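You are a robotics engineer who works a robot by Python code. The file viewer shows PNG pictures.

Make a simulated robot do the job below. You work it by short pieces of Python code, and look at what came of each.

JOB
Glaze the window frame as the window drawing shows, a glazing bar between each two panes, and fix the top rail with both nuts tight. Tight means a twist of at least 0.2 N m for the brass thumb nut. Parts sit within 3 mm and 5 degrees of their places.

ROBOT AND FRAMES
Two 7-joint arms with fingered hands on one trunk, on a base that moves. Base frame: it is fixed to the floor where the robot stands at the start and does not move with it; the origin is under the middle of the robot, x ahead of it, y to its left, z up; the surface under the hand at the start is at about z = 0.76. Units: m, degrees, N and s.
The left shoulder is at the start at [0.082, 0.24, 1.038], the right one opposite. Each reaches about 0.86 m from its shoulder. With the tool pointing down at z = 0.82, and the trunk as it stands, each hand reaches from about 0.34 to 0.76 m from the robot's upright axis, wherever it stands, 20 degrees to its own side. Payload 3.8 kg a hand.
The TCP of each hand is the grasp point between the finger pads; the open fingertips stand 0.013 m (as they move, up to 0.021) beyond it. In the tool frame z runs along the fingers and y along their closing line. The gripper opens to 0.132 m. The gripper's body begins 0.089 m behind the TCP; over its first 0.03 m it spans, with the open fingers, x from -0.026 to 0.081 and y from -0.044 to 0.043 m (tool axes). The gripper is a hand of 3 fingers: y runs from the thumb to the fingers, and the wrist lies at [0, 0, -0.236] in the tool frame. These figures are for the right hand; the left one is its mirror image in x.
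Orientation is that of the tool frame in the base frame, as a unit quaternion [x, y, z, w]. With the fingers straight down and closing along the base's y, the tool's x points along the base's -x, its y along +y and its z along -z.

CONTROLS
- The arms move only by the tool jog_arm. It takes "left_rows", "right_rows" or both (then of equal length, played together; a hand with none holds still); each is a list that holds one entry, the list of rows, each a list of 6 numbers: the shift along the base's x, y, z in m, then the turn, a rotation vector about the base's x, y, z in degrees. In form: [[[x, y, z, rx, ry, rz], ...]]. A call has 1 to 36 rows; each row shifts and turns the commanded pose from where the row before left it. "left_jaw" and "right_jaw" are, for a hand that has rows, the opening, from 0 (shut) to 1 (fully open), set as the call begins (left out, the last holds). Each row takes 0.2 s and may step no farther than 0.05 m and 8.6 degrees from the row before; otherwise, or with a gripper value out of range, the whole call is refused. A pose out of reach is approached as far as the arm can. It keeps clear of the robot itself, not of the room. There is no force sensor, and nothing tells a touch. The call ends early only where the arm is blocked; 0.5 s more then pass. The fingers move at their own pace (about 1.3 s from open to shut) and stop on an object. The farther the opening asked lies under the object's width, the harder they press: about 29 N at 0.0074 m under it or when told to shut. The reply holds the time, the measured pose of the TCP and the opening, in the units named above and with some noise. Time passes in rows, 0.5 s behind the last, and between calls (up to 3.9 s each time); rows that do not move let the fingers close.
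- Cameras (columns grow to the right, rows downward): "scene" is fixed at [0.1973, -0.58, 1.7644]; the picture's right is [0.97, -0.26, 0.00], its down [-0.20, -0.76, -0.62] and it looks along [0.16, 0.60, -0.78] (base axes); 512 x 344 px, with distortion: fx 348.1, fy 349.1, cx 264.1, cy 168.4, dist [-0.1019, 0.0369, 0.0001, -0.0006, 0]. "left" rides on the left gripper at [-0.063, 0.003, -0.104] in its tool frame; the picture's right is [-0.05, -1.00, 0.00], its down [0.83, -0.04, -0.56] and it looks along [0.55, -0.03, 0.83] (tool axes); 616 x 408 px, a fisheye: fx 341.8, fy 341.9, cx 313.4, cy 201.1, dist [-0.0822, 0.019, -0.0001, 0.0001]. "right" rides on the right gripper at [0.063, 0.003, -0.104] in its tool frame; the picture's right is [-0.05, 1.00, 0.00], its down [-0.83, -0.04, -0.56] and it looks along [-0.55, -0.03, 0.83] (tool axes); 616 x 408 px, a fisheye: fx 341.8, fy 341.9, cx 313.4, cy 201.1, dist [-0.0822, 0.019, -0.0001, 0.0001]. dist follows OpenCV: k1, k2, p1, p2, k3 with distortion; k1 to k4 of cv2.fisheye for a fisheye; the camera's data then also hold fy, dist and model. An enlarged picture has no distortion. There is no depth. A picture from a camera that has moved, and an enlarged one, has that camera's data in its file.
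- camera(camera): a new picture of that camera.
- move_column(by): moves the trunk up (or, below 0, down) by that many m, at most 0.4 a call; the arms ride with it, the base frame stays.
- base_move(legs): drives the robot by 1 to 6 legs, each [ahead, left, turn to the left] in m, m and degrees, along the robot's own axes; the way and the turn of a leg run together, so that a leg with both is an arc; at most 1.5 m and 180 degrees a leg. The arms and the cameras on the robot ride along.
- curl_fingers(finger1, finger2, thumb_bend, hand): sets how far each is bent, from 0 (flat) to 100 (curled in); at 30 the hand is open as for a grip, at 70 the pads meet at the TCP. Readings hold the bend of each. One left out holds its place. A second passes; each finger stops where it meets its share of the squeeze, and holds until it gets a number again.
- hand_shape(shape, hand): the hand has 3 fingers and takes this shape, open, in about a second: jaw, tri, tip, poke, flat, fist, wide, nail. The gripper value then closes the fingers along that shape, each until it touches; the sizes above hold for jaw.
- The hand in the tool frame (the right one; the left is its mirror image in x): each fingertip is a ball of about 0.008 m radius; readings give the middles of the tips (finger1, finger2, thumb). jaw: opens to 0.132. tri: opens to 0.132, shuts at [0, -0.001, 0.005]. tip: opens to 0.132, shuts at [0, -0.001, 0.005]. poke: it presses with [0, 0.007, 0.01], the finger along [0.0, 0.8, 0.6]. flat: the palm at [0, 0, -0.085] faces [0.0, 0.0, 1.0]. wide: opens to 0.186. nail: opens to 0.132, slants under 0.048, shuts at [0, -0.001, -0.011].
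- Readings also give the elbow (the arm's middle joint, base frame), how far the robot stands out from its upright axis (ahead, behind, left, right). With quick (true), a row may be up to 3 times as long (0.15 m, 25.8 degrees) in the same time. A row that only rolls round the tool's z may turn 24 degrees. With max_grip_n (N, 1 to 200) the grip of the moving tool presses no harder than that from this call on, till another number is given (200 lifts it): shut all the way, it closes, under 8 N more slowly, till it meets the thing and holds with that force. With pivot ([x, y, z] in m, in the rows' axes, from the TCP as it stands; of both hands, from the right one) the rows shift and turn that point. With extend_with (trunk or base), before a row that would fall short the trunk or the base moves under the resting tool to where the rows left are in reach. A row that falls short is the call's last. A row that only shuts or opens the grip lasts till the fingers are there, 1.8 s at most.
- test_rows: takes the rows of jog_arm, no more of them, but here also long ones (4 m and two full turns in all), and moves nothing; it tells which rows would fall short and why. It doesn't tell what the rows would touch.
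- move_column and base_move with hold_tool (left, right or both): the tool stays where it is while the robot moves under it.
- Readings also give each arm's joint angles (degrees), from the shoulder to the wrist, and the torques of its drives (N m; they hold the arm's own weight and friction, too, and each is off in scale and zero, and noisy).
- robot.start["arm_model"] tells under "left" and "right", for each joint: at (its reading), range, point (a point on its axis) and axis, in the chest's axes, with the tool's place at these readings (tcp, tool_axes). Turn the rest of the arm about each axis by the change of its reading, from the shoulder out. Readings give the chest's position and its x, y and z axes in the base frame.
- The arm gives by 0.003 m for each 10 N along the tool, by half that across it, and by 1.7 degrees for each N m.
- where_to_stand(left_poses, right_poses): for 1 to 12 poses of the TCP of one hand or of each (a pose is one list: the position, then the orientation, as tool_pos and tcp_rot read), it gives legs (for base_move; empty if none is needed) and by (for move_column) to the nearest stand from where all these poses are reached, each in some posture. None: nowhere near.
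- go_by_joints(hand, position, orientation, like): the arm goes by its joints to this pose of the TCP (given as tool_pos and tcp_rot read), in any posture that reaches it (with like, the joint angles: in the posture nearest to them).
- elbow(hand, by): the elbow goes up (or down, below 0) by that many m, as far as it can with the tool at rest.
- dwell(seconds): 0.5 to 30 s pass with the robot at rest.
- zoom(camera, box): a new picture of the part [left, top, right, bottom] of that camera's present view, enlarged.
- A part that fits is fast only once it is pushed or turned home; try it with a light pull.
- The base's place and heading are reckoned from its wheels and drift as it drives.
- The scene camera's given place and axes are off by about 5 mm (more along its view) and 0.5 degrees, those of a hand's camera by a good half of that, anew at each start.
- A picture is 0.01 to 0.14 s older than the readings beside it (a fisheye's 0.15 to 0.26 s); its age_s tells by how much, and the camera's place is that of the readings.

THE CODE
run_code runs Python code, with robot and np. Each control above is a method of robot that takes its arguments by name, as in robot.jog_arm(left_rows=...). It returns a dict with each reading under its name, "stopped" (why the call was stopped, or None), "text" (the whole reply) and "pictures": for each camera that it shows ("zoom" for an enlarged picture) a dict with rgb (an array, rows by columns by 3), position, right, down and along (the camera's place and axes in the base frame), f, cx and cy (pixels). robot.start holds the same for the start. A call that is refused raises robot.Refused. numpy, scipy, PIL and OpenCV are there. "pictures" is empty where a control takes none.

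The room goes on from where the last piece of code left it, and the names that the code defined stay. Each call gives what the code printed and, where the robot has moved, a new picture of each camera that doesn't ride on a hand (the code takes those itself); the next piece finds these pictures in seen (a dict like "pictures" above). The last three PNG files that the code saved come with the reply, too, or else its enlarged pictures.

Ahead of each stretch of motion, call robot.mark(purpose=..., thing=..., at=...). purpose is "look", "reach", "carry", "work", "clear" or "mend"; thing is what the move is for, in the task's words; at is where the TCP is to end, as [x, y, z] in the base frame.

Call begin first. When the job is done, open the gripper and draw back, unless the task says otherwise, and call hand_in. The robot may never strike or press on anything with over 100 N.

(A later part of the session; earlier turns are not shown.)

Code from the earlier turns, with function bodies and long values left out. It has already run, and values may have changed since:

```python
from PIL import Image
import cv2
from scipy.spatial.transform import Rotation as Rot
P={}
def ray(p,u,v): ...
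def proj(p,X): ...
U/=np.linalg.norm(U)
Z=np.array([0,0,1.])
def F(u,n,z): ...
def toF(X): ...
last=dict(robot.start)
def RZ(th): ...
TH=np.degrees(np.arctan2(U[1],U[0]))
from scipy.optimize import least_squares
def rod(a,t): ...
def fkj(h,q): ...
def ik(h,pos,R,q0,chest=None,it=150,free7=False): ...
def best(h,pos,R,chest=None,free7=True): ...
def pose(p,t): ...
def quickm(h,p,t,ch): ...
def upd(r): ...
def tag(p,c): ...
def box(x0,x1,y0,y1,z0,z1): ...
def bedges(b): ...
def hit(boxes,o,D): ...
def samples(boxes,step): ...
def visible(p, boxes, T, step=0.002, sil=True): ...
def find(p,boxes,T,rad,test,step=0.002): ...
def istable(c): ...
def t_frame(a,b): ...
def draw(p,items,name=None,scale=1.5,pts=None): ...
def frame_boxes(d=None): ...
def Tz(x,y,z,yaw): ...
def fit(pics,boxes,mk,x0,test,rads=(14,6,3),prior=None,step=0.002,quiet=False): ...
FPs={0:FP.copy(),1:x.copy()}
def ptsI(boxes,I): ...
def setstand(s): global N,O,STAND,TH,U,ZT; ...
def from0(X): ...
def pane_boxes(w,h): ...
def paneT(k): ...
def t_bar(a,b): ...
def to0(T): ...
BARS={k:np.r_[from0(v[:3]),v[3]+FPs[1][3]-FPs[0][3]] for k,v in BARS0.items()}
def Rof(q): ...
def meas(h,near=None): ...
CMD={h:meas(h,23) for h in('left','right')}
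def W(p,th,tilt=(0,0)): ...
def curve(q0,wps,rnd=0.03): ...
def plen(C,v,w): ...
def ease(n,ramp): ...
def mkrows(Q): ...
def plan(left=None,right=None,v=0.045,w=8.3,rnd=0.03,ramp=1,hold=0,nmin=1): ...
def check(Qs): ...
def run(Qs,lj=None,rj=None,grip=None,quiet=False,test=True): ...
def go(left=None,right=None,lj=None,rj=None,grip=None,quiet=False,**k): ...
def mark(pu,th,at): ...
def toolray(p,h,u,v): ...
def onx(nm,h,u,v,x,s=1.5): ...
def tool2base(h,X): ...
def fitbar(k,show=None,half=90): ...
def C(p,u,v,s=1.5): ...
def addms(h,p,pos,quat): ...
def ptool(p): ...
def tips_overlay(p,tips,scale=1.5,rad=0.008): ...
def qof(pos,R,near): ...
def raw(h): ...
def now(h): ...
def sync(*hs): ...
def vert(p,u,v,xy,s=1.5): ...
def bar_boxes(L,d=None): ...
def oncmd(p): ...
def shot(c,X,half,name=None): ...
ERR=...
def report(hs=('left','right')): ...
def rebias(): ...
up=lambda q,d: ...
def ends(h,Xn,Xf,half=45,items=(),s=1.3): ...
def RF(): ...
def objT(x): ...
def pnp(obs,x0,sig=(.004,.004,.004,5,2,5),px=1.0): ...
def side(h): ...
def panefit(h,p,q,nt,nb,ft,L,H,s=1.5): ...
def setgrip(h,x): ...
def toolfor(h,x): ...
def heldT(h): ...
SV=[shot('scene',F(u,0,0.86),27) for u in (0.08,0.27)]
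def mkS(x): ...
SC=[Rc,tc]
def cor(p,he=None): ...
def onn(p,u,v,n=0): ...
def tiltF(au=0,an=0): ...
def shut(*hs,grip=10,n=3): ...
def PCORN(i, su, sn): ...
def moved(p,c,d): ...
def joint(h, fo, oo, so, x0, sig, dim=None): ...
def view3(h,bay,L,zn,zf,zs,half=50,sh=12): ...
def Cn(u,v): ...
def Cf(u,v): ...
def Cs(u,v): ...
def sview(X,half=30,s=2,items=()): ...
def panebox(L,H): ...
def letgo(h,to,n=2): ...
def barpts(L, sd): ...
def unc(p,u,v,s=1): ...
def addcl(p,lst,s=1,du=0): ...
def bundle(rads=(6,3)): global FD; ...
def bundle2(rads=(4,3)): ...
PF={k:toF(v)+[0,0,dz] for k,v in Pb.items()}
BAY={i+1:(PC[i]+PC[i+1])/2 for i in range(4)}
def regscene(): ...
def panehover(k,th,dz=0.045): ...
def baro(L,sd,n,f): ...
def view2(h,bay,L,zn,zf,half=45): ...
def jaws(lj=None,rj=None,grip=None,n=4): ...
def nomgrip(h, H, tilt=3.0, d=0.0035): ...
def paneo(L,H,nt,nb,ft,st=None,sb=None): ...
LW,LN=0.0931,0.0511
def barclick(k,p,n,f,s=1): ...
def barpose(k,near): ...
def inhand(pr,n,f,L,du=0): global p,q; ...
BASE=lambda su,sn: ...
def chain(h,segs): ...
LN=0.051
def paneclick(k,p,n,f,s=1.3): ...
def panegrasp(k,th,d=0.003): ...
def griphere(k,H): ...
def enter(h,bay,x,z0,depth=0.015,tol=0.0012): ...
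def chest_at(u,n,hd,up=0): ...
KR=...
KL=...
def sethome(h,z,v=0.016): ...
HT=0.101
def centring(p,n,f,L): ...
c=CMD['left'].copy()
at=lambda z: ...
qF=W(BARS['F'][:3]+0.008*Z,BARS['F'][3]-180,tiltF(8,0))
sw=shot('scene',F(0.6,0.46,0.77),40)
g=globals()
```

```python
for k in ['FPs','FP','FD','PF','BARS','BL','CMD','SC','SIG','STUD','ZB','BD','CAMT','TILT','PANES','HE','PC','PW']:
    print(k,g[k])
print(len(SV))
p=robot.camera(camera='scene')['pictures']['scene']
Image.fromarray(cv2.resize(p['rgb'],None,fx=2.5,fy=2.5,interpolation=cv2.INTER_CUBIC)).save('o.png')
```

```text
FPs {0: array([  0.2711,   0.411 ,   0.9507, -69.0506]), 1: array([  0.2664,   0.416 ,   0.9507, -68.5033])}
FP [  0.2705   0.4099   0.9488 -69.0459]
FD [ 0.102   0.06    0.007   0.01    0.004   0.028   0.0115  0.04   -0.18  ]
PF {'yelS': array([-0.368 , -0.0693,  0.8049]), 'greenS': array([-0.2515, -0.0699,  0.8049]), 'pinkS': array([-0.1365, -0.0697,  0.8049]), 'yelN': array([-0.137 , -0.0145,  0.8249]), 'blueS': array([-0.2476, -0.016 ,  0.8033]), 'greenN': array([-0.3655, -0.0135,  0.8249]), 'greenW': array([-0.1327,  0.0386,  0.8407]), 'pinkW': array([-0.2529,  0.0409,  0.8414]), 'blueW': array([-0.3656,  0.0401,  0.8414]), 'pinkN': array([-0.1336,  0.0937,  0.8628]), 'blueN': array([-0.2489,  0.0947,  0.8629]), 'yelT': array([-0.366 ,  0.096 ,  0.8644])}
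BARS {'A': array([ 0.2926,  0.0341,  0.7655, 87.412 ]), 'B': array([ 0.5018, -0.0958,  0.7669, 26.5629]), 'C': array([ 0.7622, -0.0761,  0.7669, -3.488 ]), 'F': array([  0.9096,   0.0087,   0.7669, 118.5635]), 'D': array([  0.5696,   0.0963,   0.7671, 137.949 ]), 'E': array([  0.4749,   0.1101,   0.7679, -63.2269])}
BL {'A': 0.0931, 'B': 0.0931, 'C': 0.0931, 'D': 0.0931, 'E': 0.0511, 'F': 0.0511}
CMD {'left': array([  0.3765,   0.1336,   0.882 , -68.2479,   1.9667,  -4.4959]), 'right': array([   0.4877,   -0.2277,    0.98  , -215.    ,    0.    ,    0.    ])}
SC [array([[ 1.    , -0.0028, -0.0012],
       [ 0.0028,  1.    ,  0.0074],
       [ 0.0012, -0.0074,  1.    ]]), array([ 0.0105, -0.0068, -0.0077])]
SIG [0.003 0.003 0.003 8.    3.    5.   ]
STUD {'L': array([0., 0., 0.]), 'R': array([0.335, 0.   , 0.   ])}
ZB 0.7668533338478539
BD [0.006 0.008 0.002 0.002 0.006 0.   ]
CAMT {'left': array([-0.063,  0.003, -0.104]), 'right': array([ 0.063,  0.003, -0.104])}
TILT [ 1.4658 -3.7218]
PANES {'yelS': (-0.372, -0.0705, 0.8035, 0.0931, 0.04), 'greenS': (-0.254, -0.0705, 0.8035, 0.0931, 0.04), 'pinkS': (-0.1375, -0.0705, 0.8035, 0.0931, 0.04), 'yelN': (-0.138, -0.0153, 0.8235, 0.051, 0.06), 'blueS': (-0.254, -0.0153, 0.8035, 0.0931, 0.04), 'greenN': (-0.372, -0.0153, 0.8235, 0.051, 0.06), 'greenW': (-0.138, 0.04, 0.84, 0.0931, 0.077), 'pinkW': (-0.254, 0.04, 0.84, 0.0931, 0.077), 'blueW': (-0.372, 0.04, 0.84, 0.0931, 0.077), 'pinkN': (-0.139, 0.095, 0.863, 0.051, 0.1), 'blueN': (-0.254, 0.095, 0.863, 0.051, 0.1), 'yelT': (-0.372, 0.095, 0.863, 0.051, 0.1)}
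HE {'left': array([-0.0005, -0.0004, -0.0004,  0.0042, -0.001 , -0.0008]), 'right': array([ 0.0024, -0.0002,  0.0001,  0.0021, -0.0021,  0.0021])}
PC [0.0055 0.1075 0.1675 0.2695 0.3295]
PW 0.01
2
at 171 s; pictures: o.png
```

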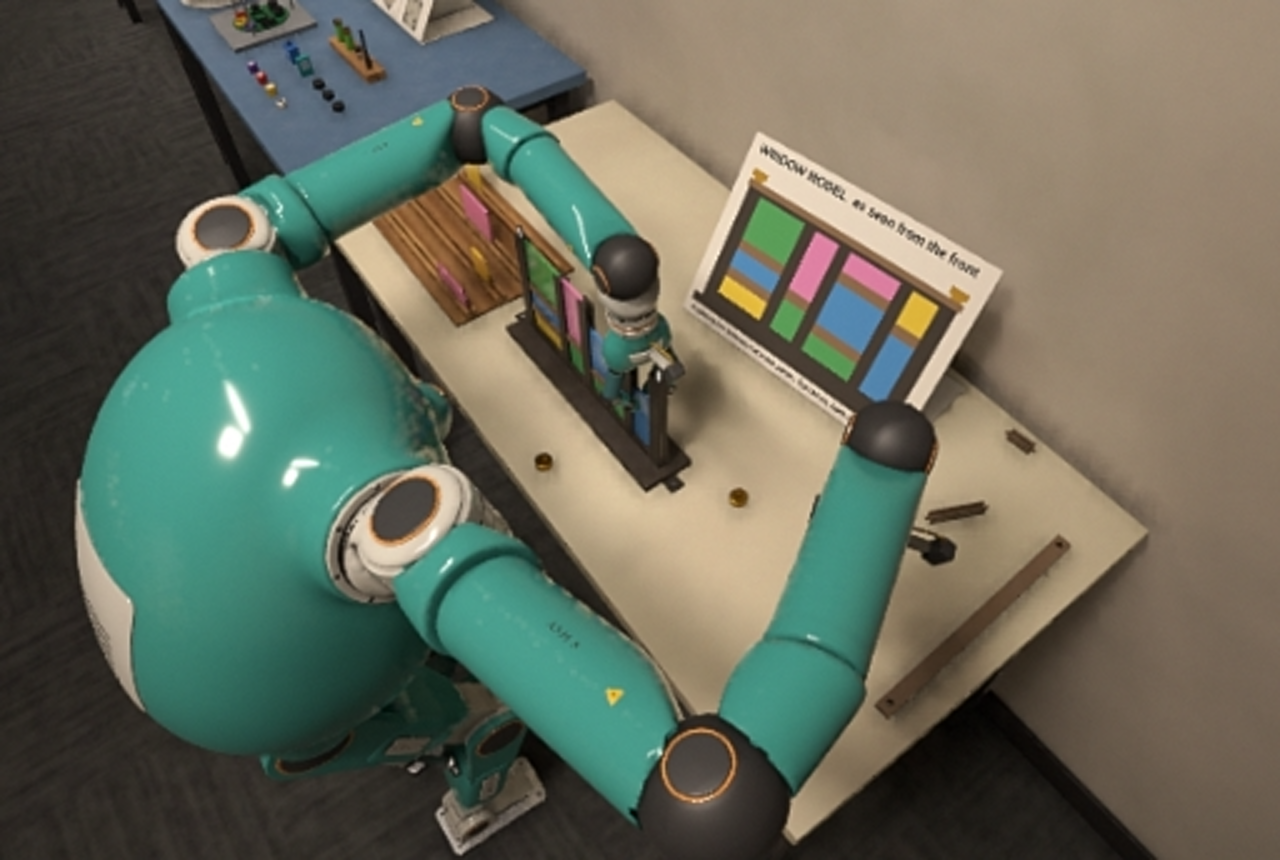

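```python
print(robot.start['stands out'])
p=tag(robot.zoom(camera='scene',box=[60,120,280,344])['pictures']['zoom'],'scene')
pts=np.array([F(u,n,z) for u in np.arange(0,0.8,0.05) for n,z in((-0.17,0.759),(-0.255,0.759))])
draw(p,[], 'o',2.5,pts=pts)
def P7(q): return [*map(float,q[:3]),*map(float,Rof(q).as_quat())]
qF=W([*BARS['F'][:2],0.776],-61.4,tiltF(8,0))
r=robot.where_to_stand(right_poses=[P7(qF),P7(W(F(0.2995,0,0.9),TH)),P7(W([*BARS['C'][:2],0.776],-183.5))])
print(r['text'][:900])
print(toF([*last['robot x, y, heading'][:2],0]))
```

```text
[0.399, 0.28, 0.572, 0.301]
legs: [[0.15, -0.075, 0.0], [0.0, 0.0, 15.0]]
by: -0.1
[ 0.2644 -0.4294  0.    ]
at 171 s; pictures: scene, o.png
```

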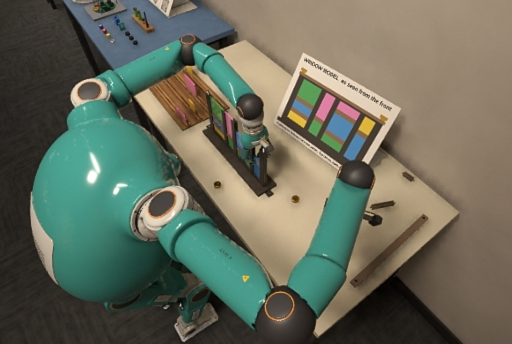

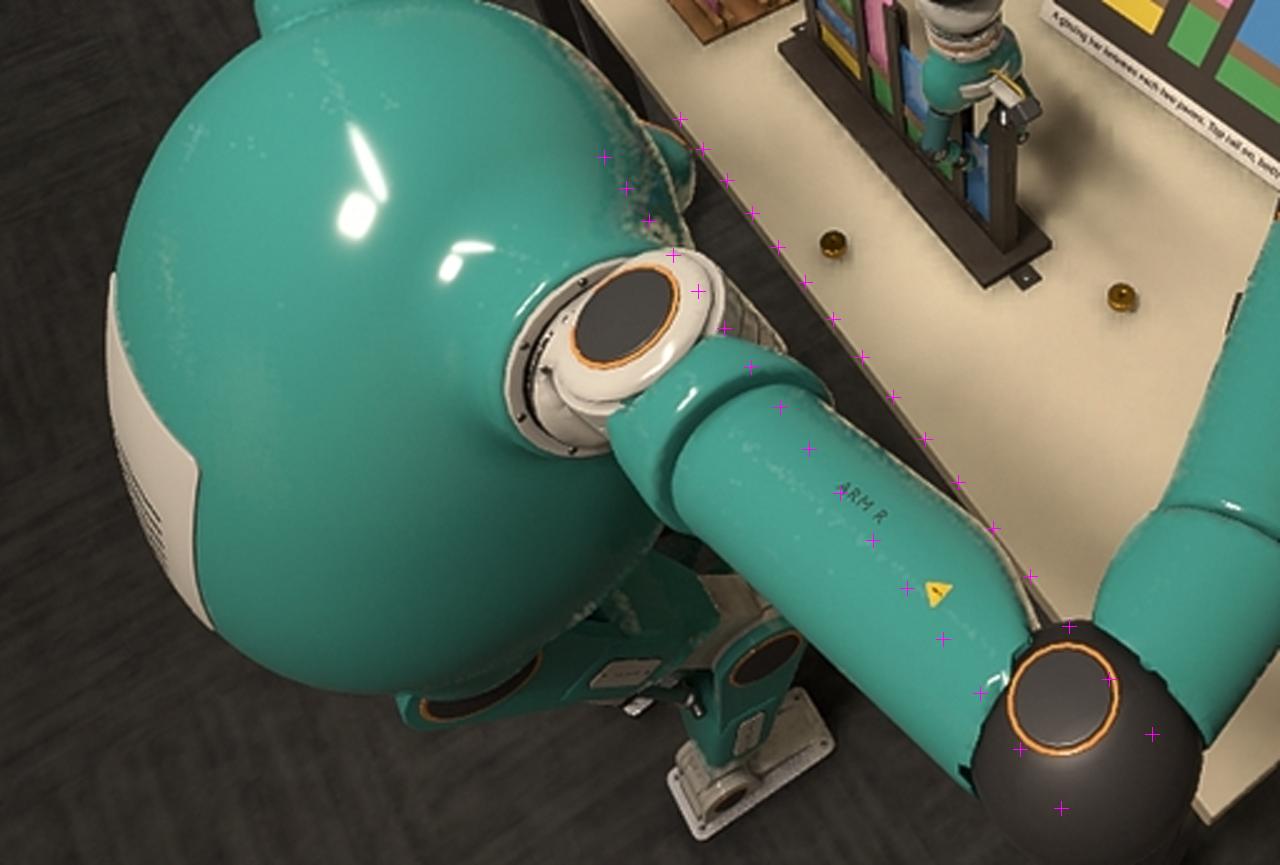

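```python
a=raw('left');b=raw('right')
im=np.vstack([cv2.resize(x['rgb'],None,fx=1.7,fy=1.7,interpolation=cv2.INTER_CUBIC) for x in (a,b)])
Image.fromarray(im).save('o.png')
s0=robot.start['pictures']['scene']
Image.fromarray(cv2.resize(s0['rgb'],None,fx=2.5,fy=2.5,interpolation=cv2.INTER_CUBIC)).save('o2.png')
print(list(P.keys()))
```

```text
['l0', 'r0', 's0', 'a1', 'a2', 'a3', 'b1', 'b2', 'b3', 'c1', 'c2', 'c3', 'd1', 'd2', 'd3', 'e1', 'e2', 'e3', 'f1', 'f2', 'f3', 'g1', 'g2', 'h1', 'i1', 'i2', 'j1', 'j2', 'l1', 'r1', 'k1', 'l2', 'r2', 'r2z', 's2', 's3', 'l2z', 'r3', 't1', 't2', 'n_', 'f_', 'l3', 's4', 'r4']
at 171 s; pictures: o.png, o2.png
```

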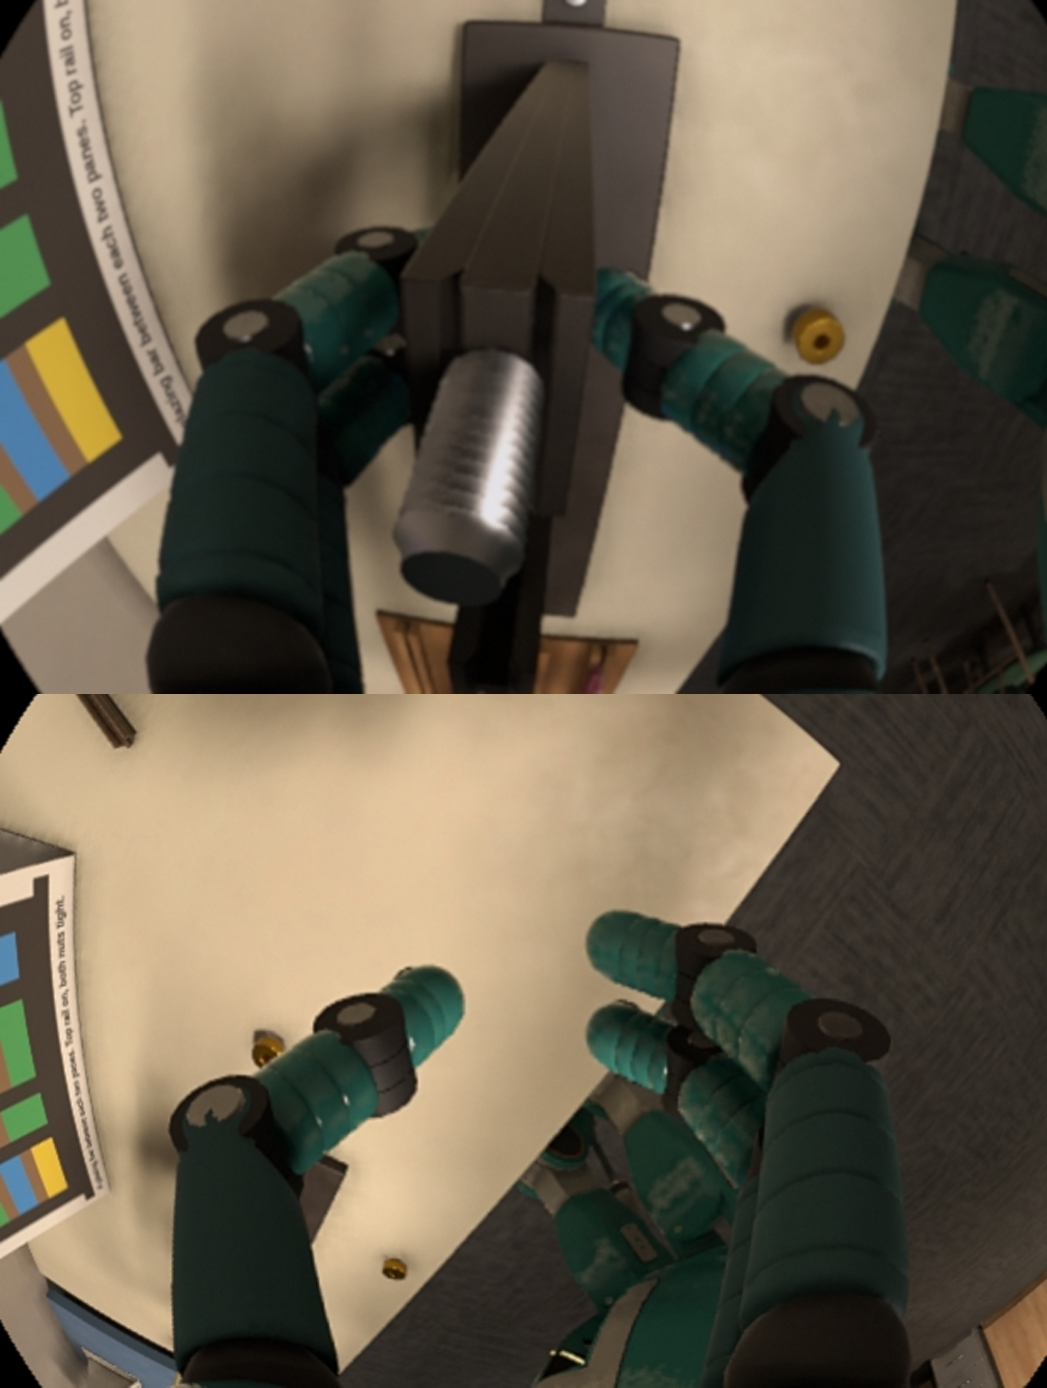

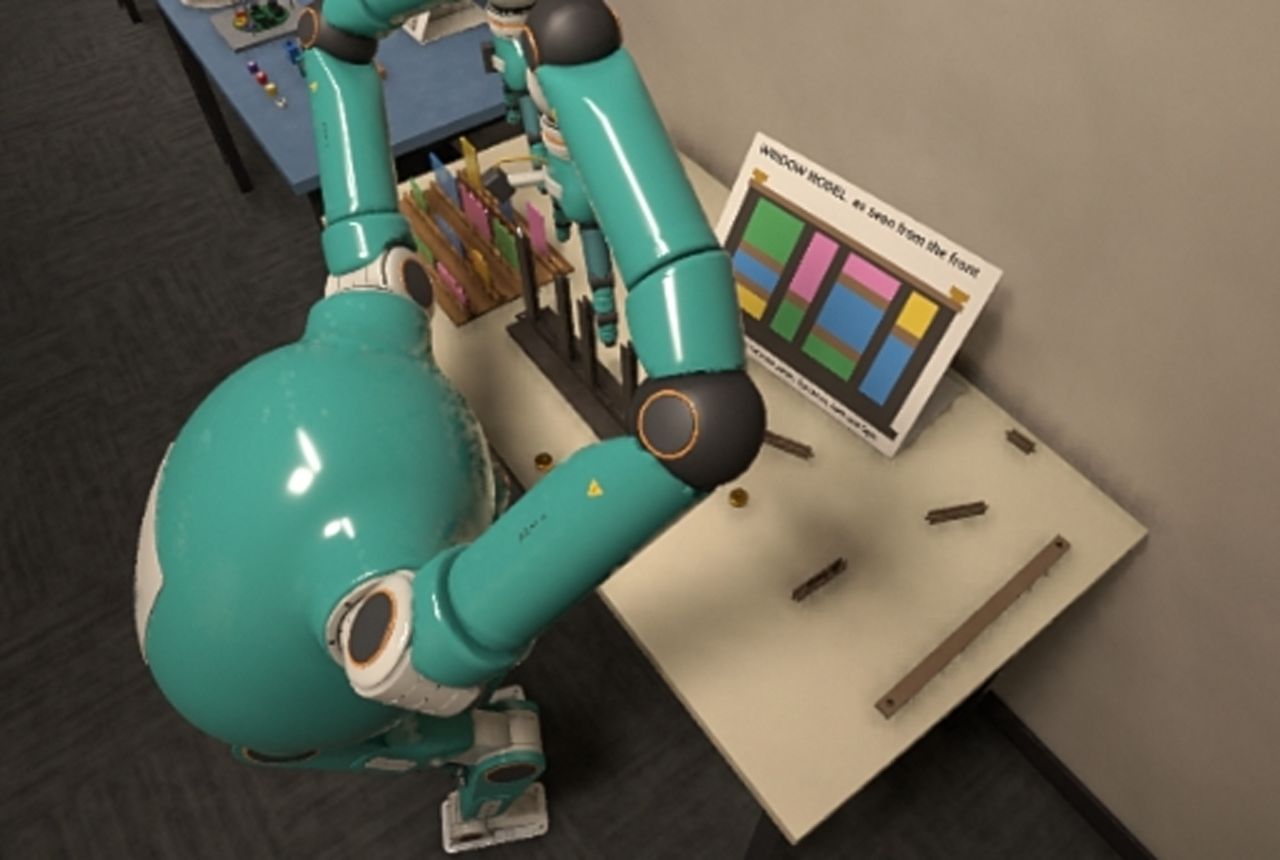

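```python
def onu(p,u,v,uu):
    o,d=ray(p,u,v);return o+d*((uu-toF(o)[0])/(d@U))
for uv,uu in (((545,1385),.264),((552,1355),.264),((590,1315),.264),((620,1290),.264),((660,1270),.264),((525,1185),.164),((560,1250),.164),((590,1300),.164),((580,1110),.364),((630,1160),.364),((660,1230),.364)):
    print(uv,np.round(toF(onu(*C(b,uv[0],uv[1]-694,1.7),uu)),3))
```

```text
(545, 1385) [ 0.264 -0.291  0.869]
(552, 1355) [ 0.264 -0.3    0.83 ]
(590, 1315) [ 0.264 -0.351  0.766]
(620, 1290) [ 0.264 -0.398  0.719]
(660, 1270) [ 0.264 -0.471  0.668]
(525, 1185) [ 0.164 -0.319  0.498]
(560, 1250) [ 0.164 -0.379  0.6  ]
(590, 1300) [ 0.164 -0.426  0.674]
(580, 1110) [ 0.364 -0.284  0.545]
(630, 1160) [ 0.364 -0.353  0.598]
(660, 1230) [ 0.364 -0.382  0.697]
at 171 s; pictures: none, as the robot has not moved
```

```python
c=CMD['left'].copy()
tgt=W([c[0],c[1],1.02],TH)
mark('clear','blue pane in bay 4',tgt)
run(chain('left',[([np.r_[c[:2],0.975,c[3:]],tgt],dict(v=0.03,rnd=0.01))]))
bx,by_,bh=last['robot x, y, heading']
goal=F(0.49,-0.345,0)[:2];gh=TH+90+33;turn=gh-bh
disp=Rot.from_euler('z',-bh,degrees=True).apply([*(goal-[bx,by_]),0])
a_=np.radians(turn);d=Rot.from_euler('z',-turn/2,degrees=True).apply(disp)*(a_/2)/np.sin(a_/2)
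print(goal,gh,d,turn)
OLDC={h:CMD[h].copy() for h in CMD};OLDB=(bx,by_,bh)
mark('reach','glazing bar',F(0.638,0.212,0.98))
r=upd(robot.base_move(legs=[[float(d[0]),float(d[1]),float(turn)]]))
print(r['text'])
```

```text
left cmd F [ 303.1   -1.  1020. ] err [-1.6  3.4 -0.6 -0.1 -0.3  0. ] open 0.0151 q [125  35 -71  93 -74  96 -94] elb [ 0.01 -0.05  1.21]
[ 0.1249 -0.1664] 54.49665387404784 [ 0.0135 -0.2435  0.    ] 31.296653874047838
time: 175.9
left_tool_pos: [0.407, 0.1586, 1.0193]
left_tcp_rot: [0.312, 0.95, 0.0, 0.003]
left_opening: 0.0151
left_shape: jaw
left_bend: [66.0, 66.0, 65.0]
left_fingertips: [[-0.0119, 0.0151, 0.0055], [0.0124, 0.014, 0.0048], [-0.0006, -0.0158, 0.0041]]
left_joint angles: [125.2, 34.6, -70.7, 92.9, -73.9, 95.9, -94.5]
left_joint torques: [19.77, 3.07, 5.84, -2.0, -0.03, -0.13, -0.11]
left_elbow: [0.1419, 0.29, 1.2151]
right_tool_pos: [0.6973, -0.0914, 0.9783]
right_tcp_rot: [1.0, -0.025, 0.002, -0.002]
right_opening: 0.028
right_shape: jaw
right_bend: [62.0, 62.0, 62.0]
right_fingertips: [[0.0115, 0.0212, 0.0057], [-0.0114, 0.021, 0.0054], [0.0, -0.0217, 0.0042]]
right_joint angles: [125.9, 113.3, -97.5, 116.4, -74.2, 89.1, -3.8]
right_joint torques: [3.82, -0.97, 6.17, -2.73, -0.07, 0.01, 0.03]
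right_elbow: [0.6317, -0.3833, 1.2129]
trunk travel left (down, up): [-0.41, 0.072]
robot x, y, heading: [0.1252, -0.166, 55.6]
stands out: [0.484, 0.28, 0.315, 0.617]
chest position: [0.1387, -0.1402, 1.1107]
chest axes: [[0.5235, 0.7615, -0.3823], [-0.8241, 0.5664, -0.0004], [0.2162, 0.3153, 0.9241]]
at 176 s; pictures: scene
```

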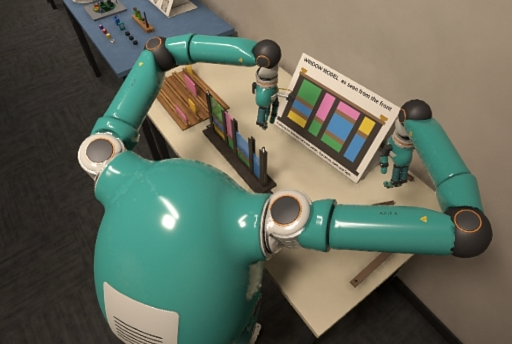

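```python
nb=last['robot x, y, heading'];dt=nb[2]-OLDB[2];Rz_=Rot.from_euler('z',dt,degrees=True)
for h in CMD:
    c=OLDC[h];pos=Rz_.apply(c[:3]-[OLDB[0],OLDB[1],0])+[nb[0],nb[1],0]
    CMD[h]=np.r_[pos,c[3]+dt,c[4:]]
    ms=np.array([now(h) for _ in range(8)]);print(h,CMD[h],ms.mean(0)-CMD[h],ms.std(0))
    CMD[h][:3]=ms.mean(0)[:3];CMD[h][3]=ms.mean(0)[3];ERR[h]=[]
a=oncmd(raw('left'));b=oncmd(raw('right'))
im=np.vstack([draw(x,[(frame_boxes(),Tz(*FPs[1]),(255,0,0))],None,1.7) for x in (a,b)])
Image.fromarray(im).save('o.png')
```

```text
left [  0.4089   0.1574   1.02   -36.1033   0.       0.    ] [-0.0024  0.0013 -0.0006 -0.2978 -0.2459 -0.0563] [0. 0. 0. 0. 0. 0.]
right [   0.6964   -0.0882    0.98   -182.6       0.        0.    ] [ 0.0001 -0.0044 -0.0026 -0.1858  0.06   -0.0771] [0. 0. 0. 0. 0. 0.]
at 176 s; pictures: o.png
```

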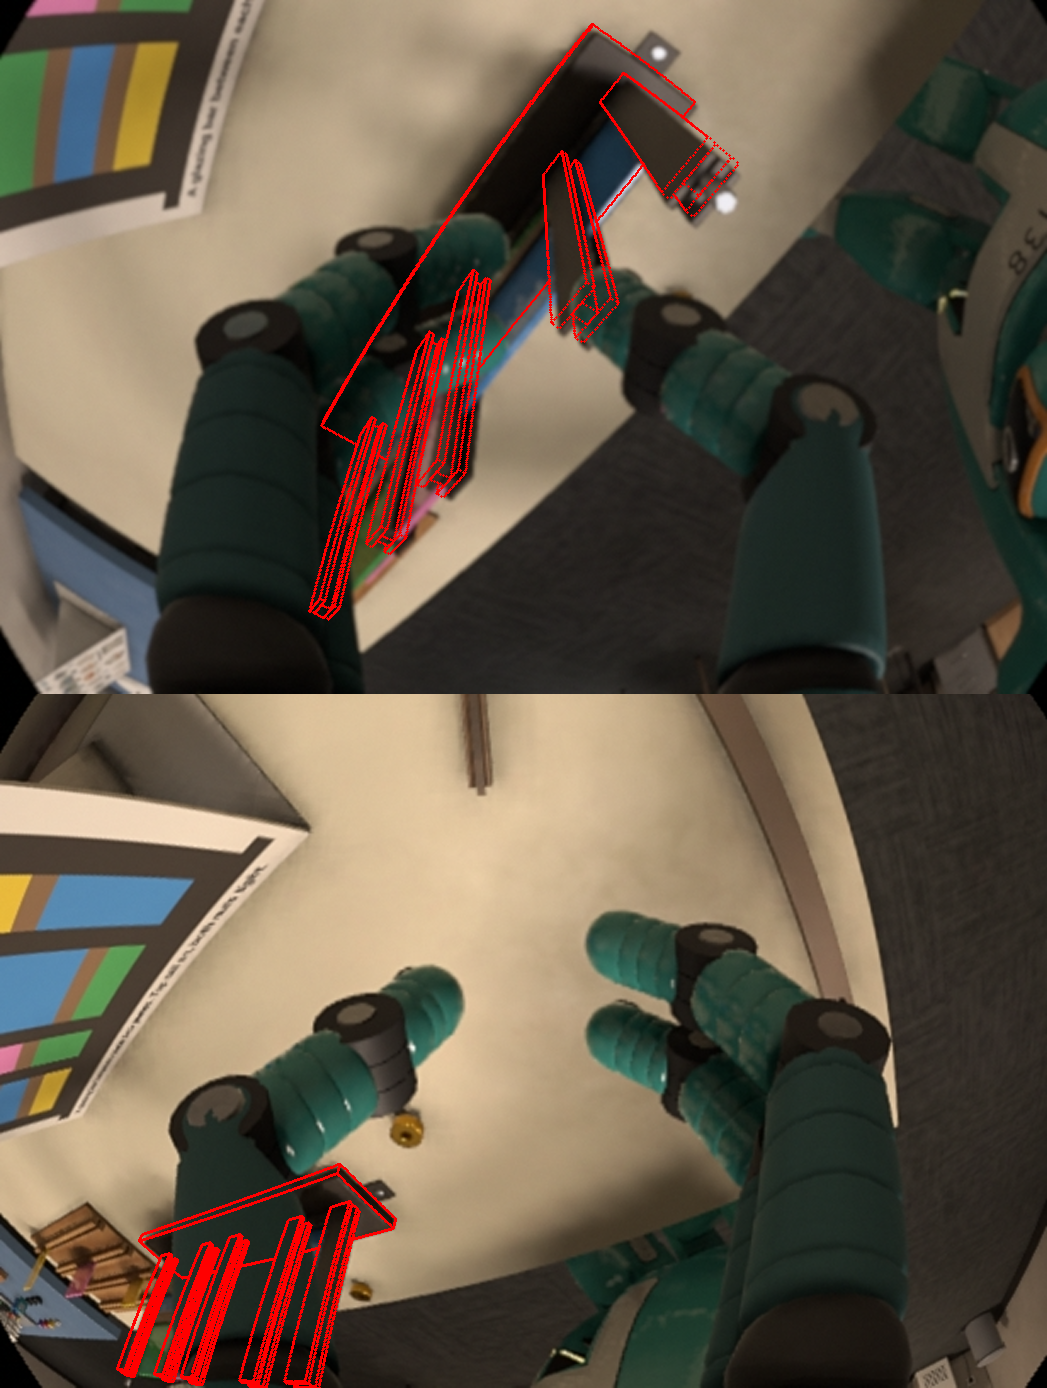

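```python
for h,e in (('left',[-2.2,1.5,-0.5]),('right',[0.4,-3.2,-1.9])):
    c=OLDC[h];pos=Rz_.apply(c[:3]-[OLDB[0],OLDB[1],0])+[nb[0],nb[1],0]
    CMD[h]=np.r_[pos+np.array(e)/1e3,c[3]+dt-0.25,c[4:]]
l1=shot('left',F(0.33,0,0.90),75);l2=shot('left',F(0.14,0,0.95),60);r1=shot('right',F(0.33,0,0.85),60);r2=shot('right',F(0.1,0,0.9),60)
T1=Tz(*FPs[1])
ims=[draw(x,[],None,1,pts=np.array([F(*PCORN(i,su,sn)) for i in range(1,6) for su in(-1,1) for sn in(-1,1)]+[F(*BASE(su,sn)) for su in(-1,1) for sn in(-1,1)]+[F(0.335,0,0.969),F(0,0,0.969)])) for x in (l1,l2,r1,r2)]
print([i.shape for i in ims])
Image.fromarray(np.vstack([np.hstack(ims[:2]),np.hstack(ims[2:])])).save('o.png')
```

```text
[(616, 616, 3), (616, 616, 3), (616, 616, 3), (616, 616, 3)]
at 176 s; pictures: o.png
```

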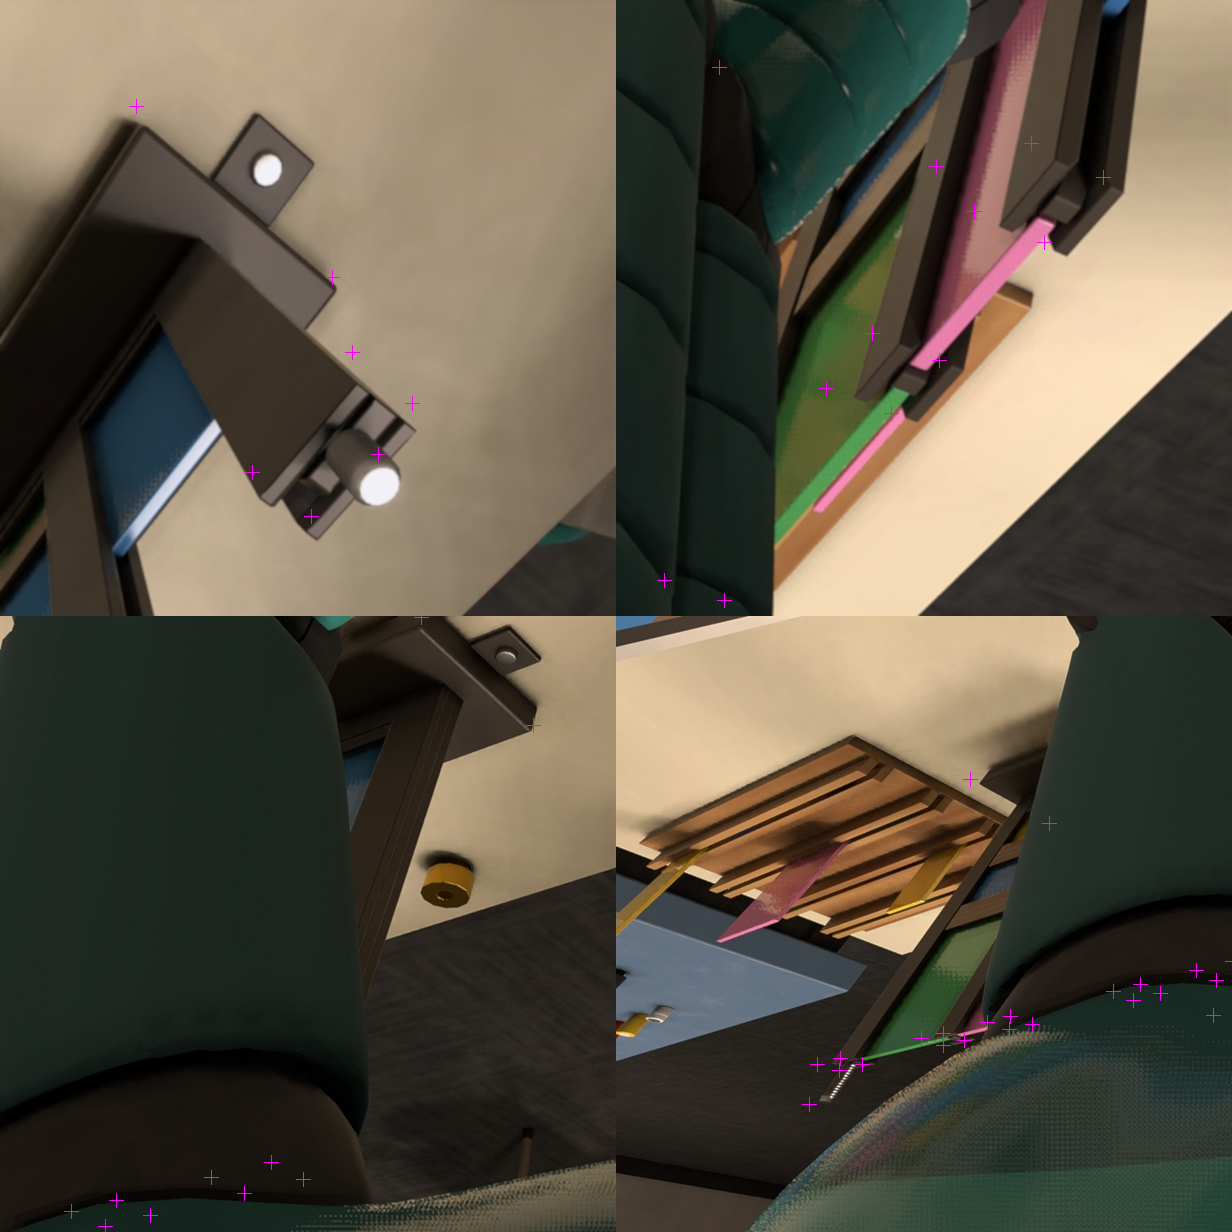

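```python
ob={'left':[(BASE(1,1),C(l1,141,126,1)),(BASE(1,-1),C(l1,336,290,1)),(PCORN(5,1,1),C(l1,358,384,1)),(PCORN(5,1,-1),C(l1,416,429,1)),(PCORN(5,-1,1),C(l1,260,496,1)),(PCORN(5,-1,-1),C(l1,317,540,1)),
 (PCORN(3,1,-1),C(l2,1124-616,193,1)),(PCORN(3,-1,1),C(l2,1001-616,224,1)),(PCORN(3,-1,-1),C(l2,1067-616,255,1)),(PCORN(2,-1,1),C(l2,856-616,398,1)),(PCORN(2,-1,-1),C(l2,917-616,420,1))],
 'right':[(BASE(1,1),C(r1,421,628-616,1)),(BASE(1,-1),C(r1,533,732-616,1)),(BASE(-1,1),C(r2,981-616,783-616,1))]}
def f(y):
    R,t=Tz(y[0],y[1],0,y[3]);r=[]
    for j,h in enumerate(('left','right')):
        d=y[4+6*j:10+6*j]
        for X,(p,u,v) in ob[h]: r.append((proj(moved(p,CMD[h][:3],d),R@X+t+[0,0,y[2]])-[u,v])/1.5)
        r.append(d/np.array([.001,.001,.001,.2,.2,.2]))
    r.append([y[2]/0.001]);return np.concatenate(r)
s=least_squares(f,np.r_[FPs[1][0],FPs[1][1],0,FPs[1][3],np.zeros(12)],x_scale='jac');print(s.x,np.round(s.fun,1))
Rs1,ts1=Tz(*FPs[1])
FPs[2]=np.array([s.x[0],s.x[1],FPs[1][2],s.x[3]]);print(FPs[2]-FPs[1])
Rs2,ts2=Tz(*FPs[2]);M=Rs2@Rs1.T
print('shift at right stud',(Rs2@[.335,0,0]+ts2)-(Rs1@[.335,0,0]+ts1))
B1={k:v.copy() for k,v in BARS.items()};SC1=[SC[0].copy(),SC[1].copy()]
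for k in 'CF': BARS[k]=np.r_[M@(B1[k][:3]-ts1)+ts2,B1[k][3]+FPs[2][3]-FPs[1][3]]
SC[:]=[M@SC1[0],M@(SC1[1]-ts1)+ts2]
setstand(2);THL=TH+180;THR=TH-180;TILT=tiltF(4,0)
print(BARS['C'],BARS['F'],toF(CMD['left'][:3]),toF(CMD['right'][:3]))
pc=shot('right',BARS['C'][:3],60)
draw(pc,[(bar_boxes(LW),Tz(*BARS['C']),(255,0,0))],'o',1)
```

```text
[  0.2568   0.4164  -0.0009 -67.8753  -0.0006   0.0008   0.001    0.1312   0.0976   0.1414   0.0006  -0.0008  -0.0001   0.1388   0.0072  -0.0857] [ 0.1 -0.5  0.1  0.3 -0.6 -1.3  0.   0.8 -0.4  1.   0.2  0.   1.  -1.2 -0.6  0.6  0.8 -0.  -1.2 -0.5  0.7  1.2 -0.6  0.8  1.   0.7  0.5  0.7  0.5 -0.9  0.7
  0.3 -1.3  0.5  0.6 -0.8 -0.1  0.7  0.  -0.4 -0.9]
[-0.0095  0.0005  0.      0.628 ]
shift at right stud [-0.0061  0.0018  0.    ]
[ 0.7581 -0.0702  0.7669 -2.86  ] [  0.9045   0.0162   0.7669 119.1915] [0.295  0.0418 1.0195] [0.6361 0.2163 0.9781]
at 176 s; pictures: o.png
```

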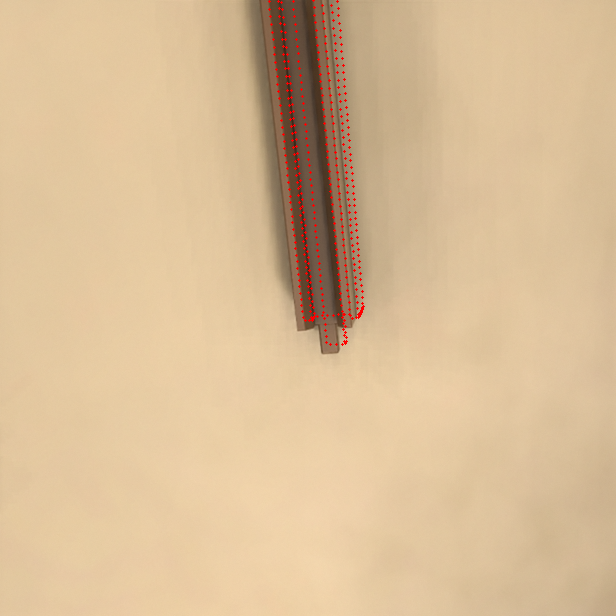

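```python
bC=barpose('C',CMD['right'][3]);bC[:2]+=[-0.0015,-0.001]
hr=up(bC,0.04)
hl=panehover('pinkS',THL,0.045)
Q=plan(left=[W(F(-0.115,-0.06,1.01),THL-15),hl],right=[hr],rnd=0.05,hold=2)
print(len(Q['left']),check(Q))
ch=(np.array(last['chest position']),np.array(last['chest axes']).T)
for nm,h,q_ in (('pinkS','left',hl),('bay3','left',W(F(BAY[3],0,0.95),THL)),('bay4','left',W(F(BAY[4],0,0.95),THL)),('C','right',bC),('bay3 THR','right',W(F(BAY[3],0,0.92),THR)),('bay3 TH','right',W(F(BAY[3],0,0.92),TH)),('bay4 THR','right',W(F(BAY[4],0,0.9),THR)),('bay4 TH','right',W(F(BAY[4],0,0.9),TH))):
    q,e,m,el=ik(h,q_[:3],Rof(q_),last[h+'_joint angles'],ch,100,True);print(nm,np.round(q),round(e,4),round(m),np.round(toF(el),2))
```

```text
24 every row is in reach
pinkS [102.  75. -88.  79. -79.  76.  -8.] 0.0 39 [-0.07 -0.35  1.15]
bay3 [128.  50. -89. 107. -72.  79.  49.] 0.0 36 [ 0.02 -0.22  1.23]
bay4 [131.  39. -88. 107. -71.  78.  59.] 0.0 37 [ 0.06 -0.17  1.24]
C [  97.   97. -103.  100.  -82.   57.  -11.] 0.0 44 [0.83 0.11 1.17]
bay3 THR [129.  36. -93.  98. -72.  74. 118.] 0.0 41 [0.49 0.11 1.23]
bay3 TH [127.  37. -90.  98. -74.  77. -61.] 0.0 38 [0.49 0.12 1.22]
bay4 THR [126.  48. -94. 117. -78.  72. 125.] 0.0 27 [0.55 0.14 1.22]
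bay4 TH [124.  48. -92. 117. -79.  74. -54.] 0.0 27 [0.55 0.14 1.21]
at 176 s; pictures: scene
```

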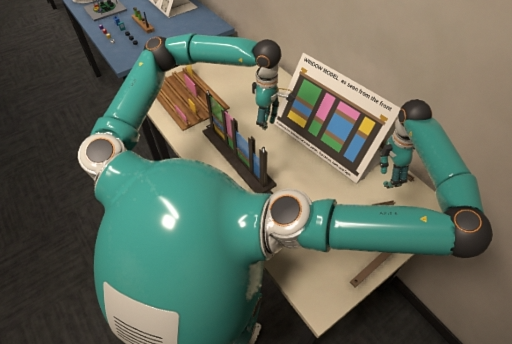

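```python
mark('reach','glazing bar',hr)
run(Q,lj=0.014,rj=0.027)
pr=shot('right',BARS['C'][:3]+[0,0,0.002],125);pl=shot('left',F(*PF['pinkS']),125)
ims=[draw(pr,[(bar_boxes(LW),Tz(*BARS['C']),(255,0,0))],None,1),draw(pl,[],None,1,pts=np.array([F(*(PF['pinkS']+[s_*LW/2,0,0])) for s_ in(-1,1)]))]
Image.fromarray(np.hstack(ims)).save('o.png')
```

```text
left cmd F [-136.5  -69.7  849.9] err [ 0.9 -0.1  0.  -0.1  0.2  0.2] open 0.0151 q [101  75 -87  79 -80  76  -8] elb [-0.07 -0.35  1.15]
right cmd F [640.4 279.1 815.1] err [ 1.  -0.1 -1.2  0.   0.1 -0.1] open 0.028 q [ 107   99 -109  102  -80   60  -11] elb [0.83 0.1  1.19]
at 181 s; pictures: scene, o.png
```

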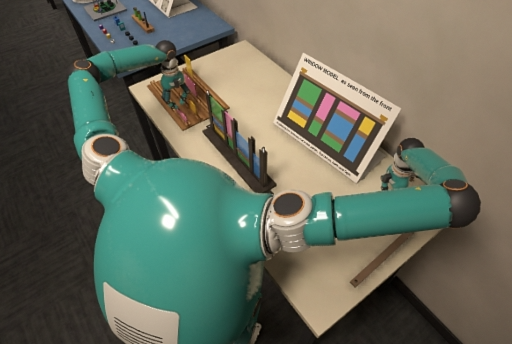

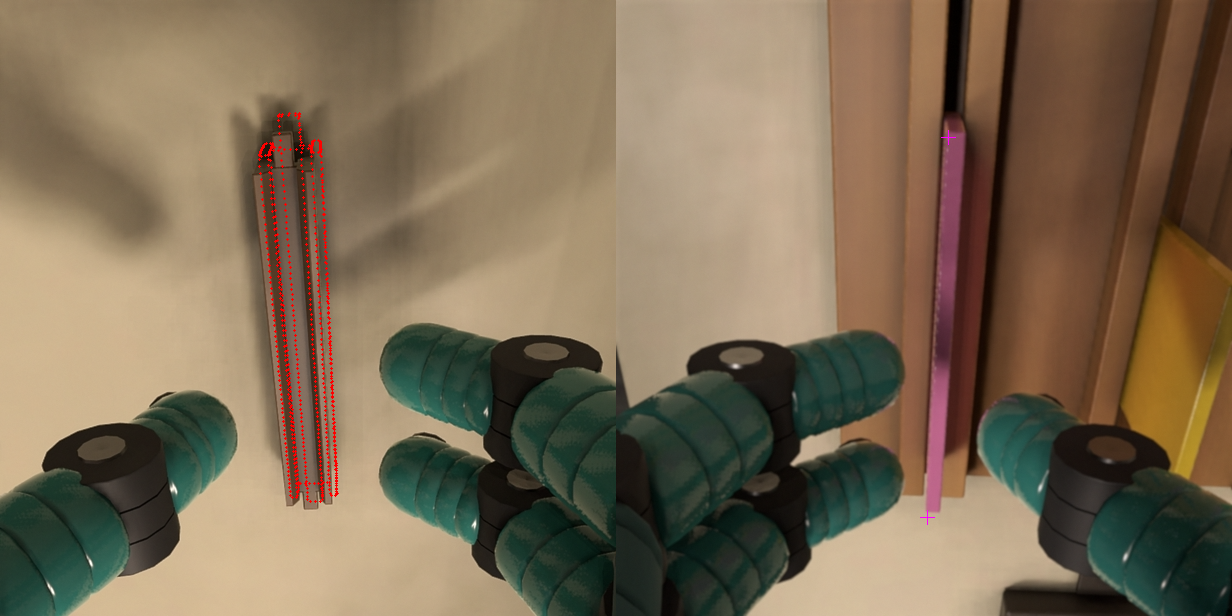

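```python
barclick('C',pr,(282.5,133),(311,508),1)
paneclick('pinkS',pl,(339,133),(318,512),1)
bC=barpose('C',CMD['right'][3]);gl=panegrasp('pinkS',THL)
mark('reach','glazing bar',bC)
go(left=[up(gl,0.02),gl],right=[up(bC,0.02),bC],v=0.016,hold=2,rnd=0.01)
pr=shot('right',BARS['C'][:3]+[0,0,0.002],170);pl=shot('left',F(*PF['pinkS']),170)
ims=[draw(pr,[],None,1,pts=np.array([Tz(*BARS['C'])[0]@[s_*LW/2,0,.002]+BARS['C'][:3] for s_ in(-1,1)])),draw(pl,[],None,1,pts=np.array([F(*(PF['pinkS']+[s_*LW/2,0,0])) for s_ in(-1,1)]))]
Image.fromarray(np.hstack(ims)).save('o.png')
```

```text
C [ 0.7551 -0.0687  0.7661 -2.7723] len 0.09287388780360115 moved [-2.9318  1.4617 -0.8     0.0877]
pinkS [-137.4  -68.1  803.8] len 92.8 moved [-0.9  1.7 -1.1]
left cmd F [-137.4  -69.4  800.9] err [ 1.   0.3 -0.6 -0.1  0.1 -0.2] open 0.0151 q [ 97  69 -88  73 -82  75  -9] elb [-0.06 -0.33  1.13]
right cmd F [637.6 278.7 774.3] err [ 0.3 -0.4 -0.1 -0.2  0.1 -0.2] open 0.0269 q [ 102   96 -110  100  -81   54  -10] elb [0.82 0.12 1.18]
at 183 s; pictures: scene, o.png
```

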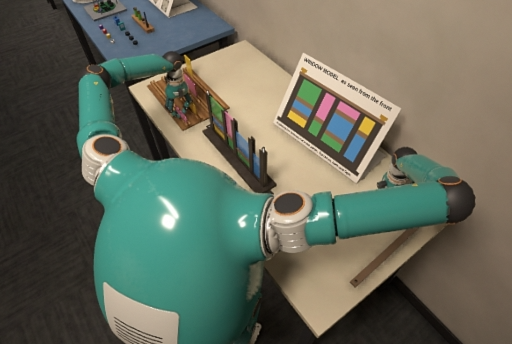

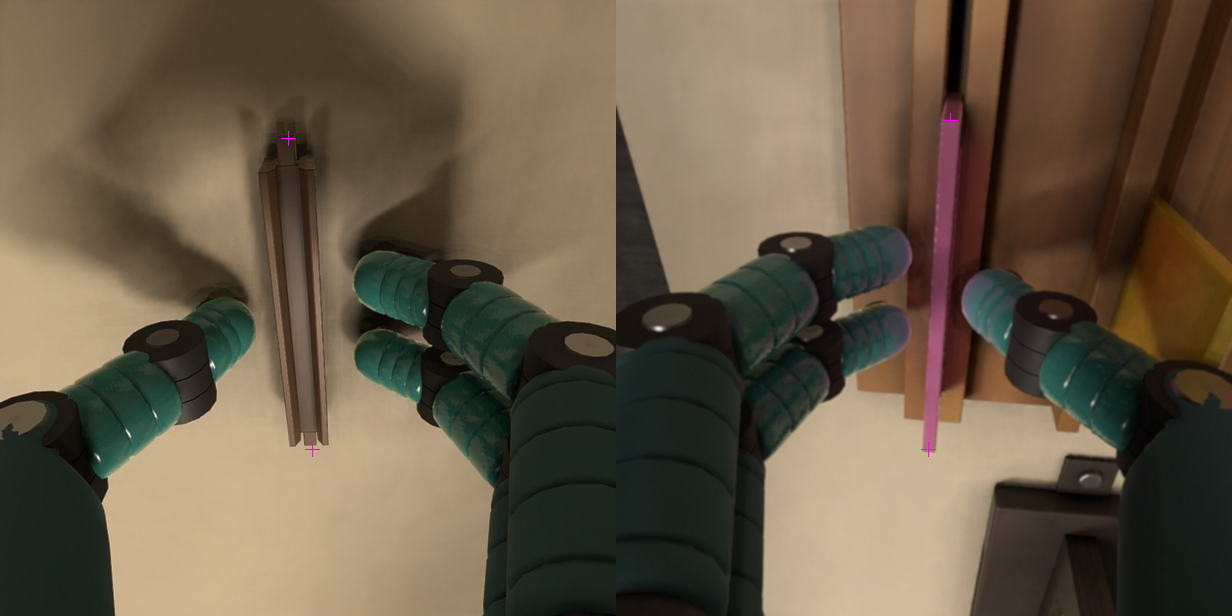

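```python
mark('reach','glazing bar',CMD['right'])
jaws(rj=0.0,grip=15,n=5)
mark('reach','short pink pane',CMD['left'])
jaws(lj=0.0,grip=25,n=3)
griphere('pinkS',0.0395)
pr=shot('right',BARS['C'][:3]+[0,0,0.002],170);pl=shot('left',F(*PF['pinkS']),170)
ims=[draw(pr,[],None,1,pts=np.array([Tz(*BARS['C'])[0]@[s_*LW/2,0,.002]+BARS['C'][:3] for s_ in(-1,1)])),draw(pl,[],None,1,pts=np.array([F(*(PF['pinkS']+[s_*LW/2,0,0])) for s_ in(-1,1)]))]
Image.fromarray(np.hstack(ims)).save('o.png')
```

```text
open 0.0151 0.0093
open 0.002 0.0093
in hand [ 0.     -3.6554 36.4239]
at 186 s; pictures: scene, o.png
```

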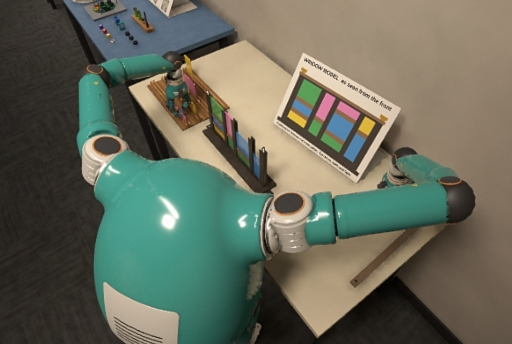

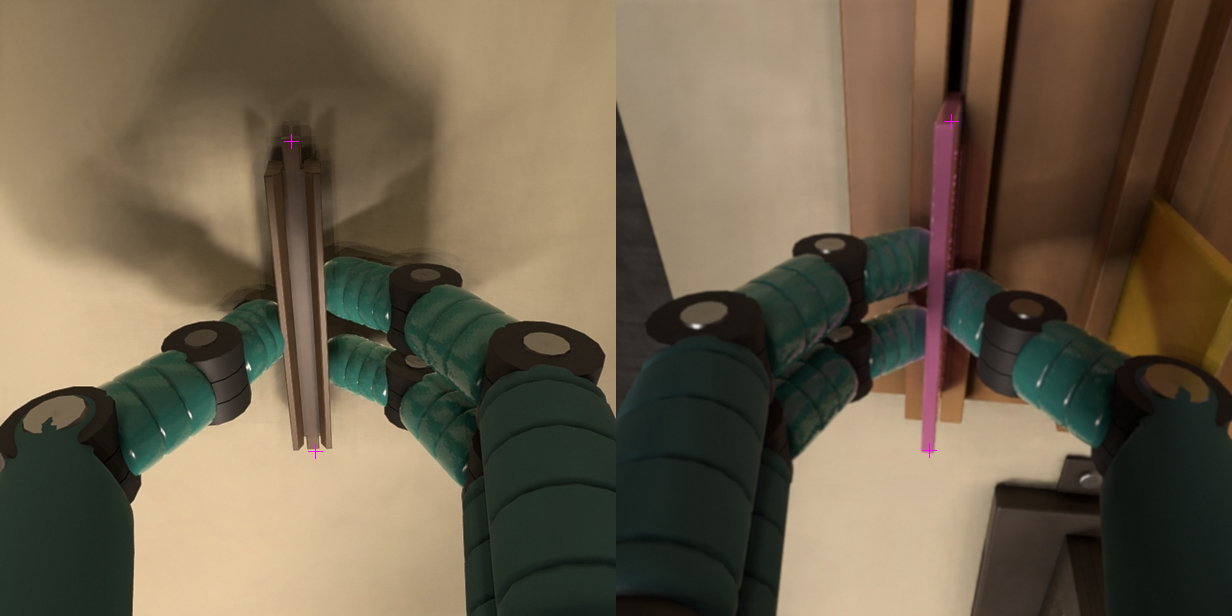

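```python
inhand(pr,[(265,177),(321,175),None,None,(291,140)],[(293,450),(332,447),(313,449)],LW)
hr=toolfor('right',[BAY[3],0,ZT+0.014,0,0,0]);hr[3]=THR+(hr[3]-THR+180)%360-180
c=CMD['right'].copy();cl=CMD['left'].copy()
wl=toolfor('left',[-0.02,-0.03,0.99,0,0,0])
Q=plan(right=[up(c,0.09),W(F(0.45,0.13,0.99),-222),up(hr,0.022),hr],left=[up(cl,0.07),np.r_[F(-0.125,-0.062,1.01),wl[3:]],wl],rnd={'right':[0.05,0.08,0.02],'left':[0.02,0.06]},hold=2)
print(len(Q['left']),hr,np.round([toF(x[:3]) for x in Q['left']],3))
mark('carry','glazing bar',hr)
run(Q)
p,q=view2('right',3,LW,ZT+0.008,ZT+0.008)
Image.fromarray(np.hstack([p['rgb'],q['rgb']])).save('o.png')
```

```text
pose [636.94 279.27 765.74   1.76   0.18  64.68] +- [0.23 0.31 0.8  1.3  0.91 0.15] res [-0.3  0.5  0.1 -0.7  0.2  0.2  0.2 -0.3 -0.3  0.8  0.  -0.4]
in hand [ 0.2848 -0.826   8.5113]
19 [   0.3385    0.214     0.9732 -247.4612    0.1282    1.671 ] [[-0.137 -0.069  0.801]
 [-0.137 -0.069  0.811]
 [-0.137 -0.069  0.831]
 [-0.137 -0.069  0.852]
 [-0.137 -0.069  0.872]
 [-0.136 -0.068  0.892]
 [-0.134 -0.067  0.912]
 [-0.132 -0.066  0.933]
 [-0.13  -0.065  0.953]
 [-0.126 -0.063  0.973]
 [-0.118 -0.06   0.991]
 [-0.104 -0.056  1.005]
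 [-0.087 -0.051  1.015]
 [-0.068 -0.045  1.019]
 [-0.049 -0.04   1.022]
 [-0.03  -0.034  1.025]
 [-0.02  -0.031  1.027]
 [-0.02  -0.031  1.027]
 [-0.02  -0.031  1.027]]
left cmd F [ -20.   -31.3 1026.6] err [ 0.8  1.7  0.5 -0.1  0.3  0.2] open 0.002 q [122  69 -83  85 -72  99   9] elb [-0.04 -0.31  1.23]
right cmd F [218.3  -0.6 973.2] err [ 0.4 -0.8 -1.3 -0.  -0.  -0.1] open 0.0091 q [137  38 -96  97 -63  74 114] elb [0.5  0.1  1.27]
at 190 s; pictures: scene, o.png
```

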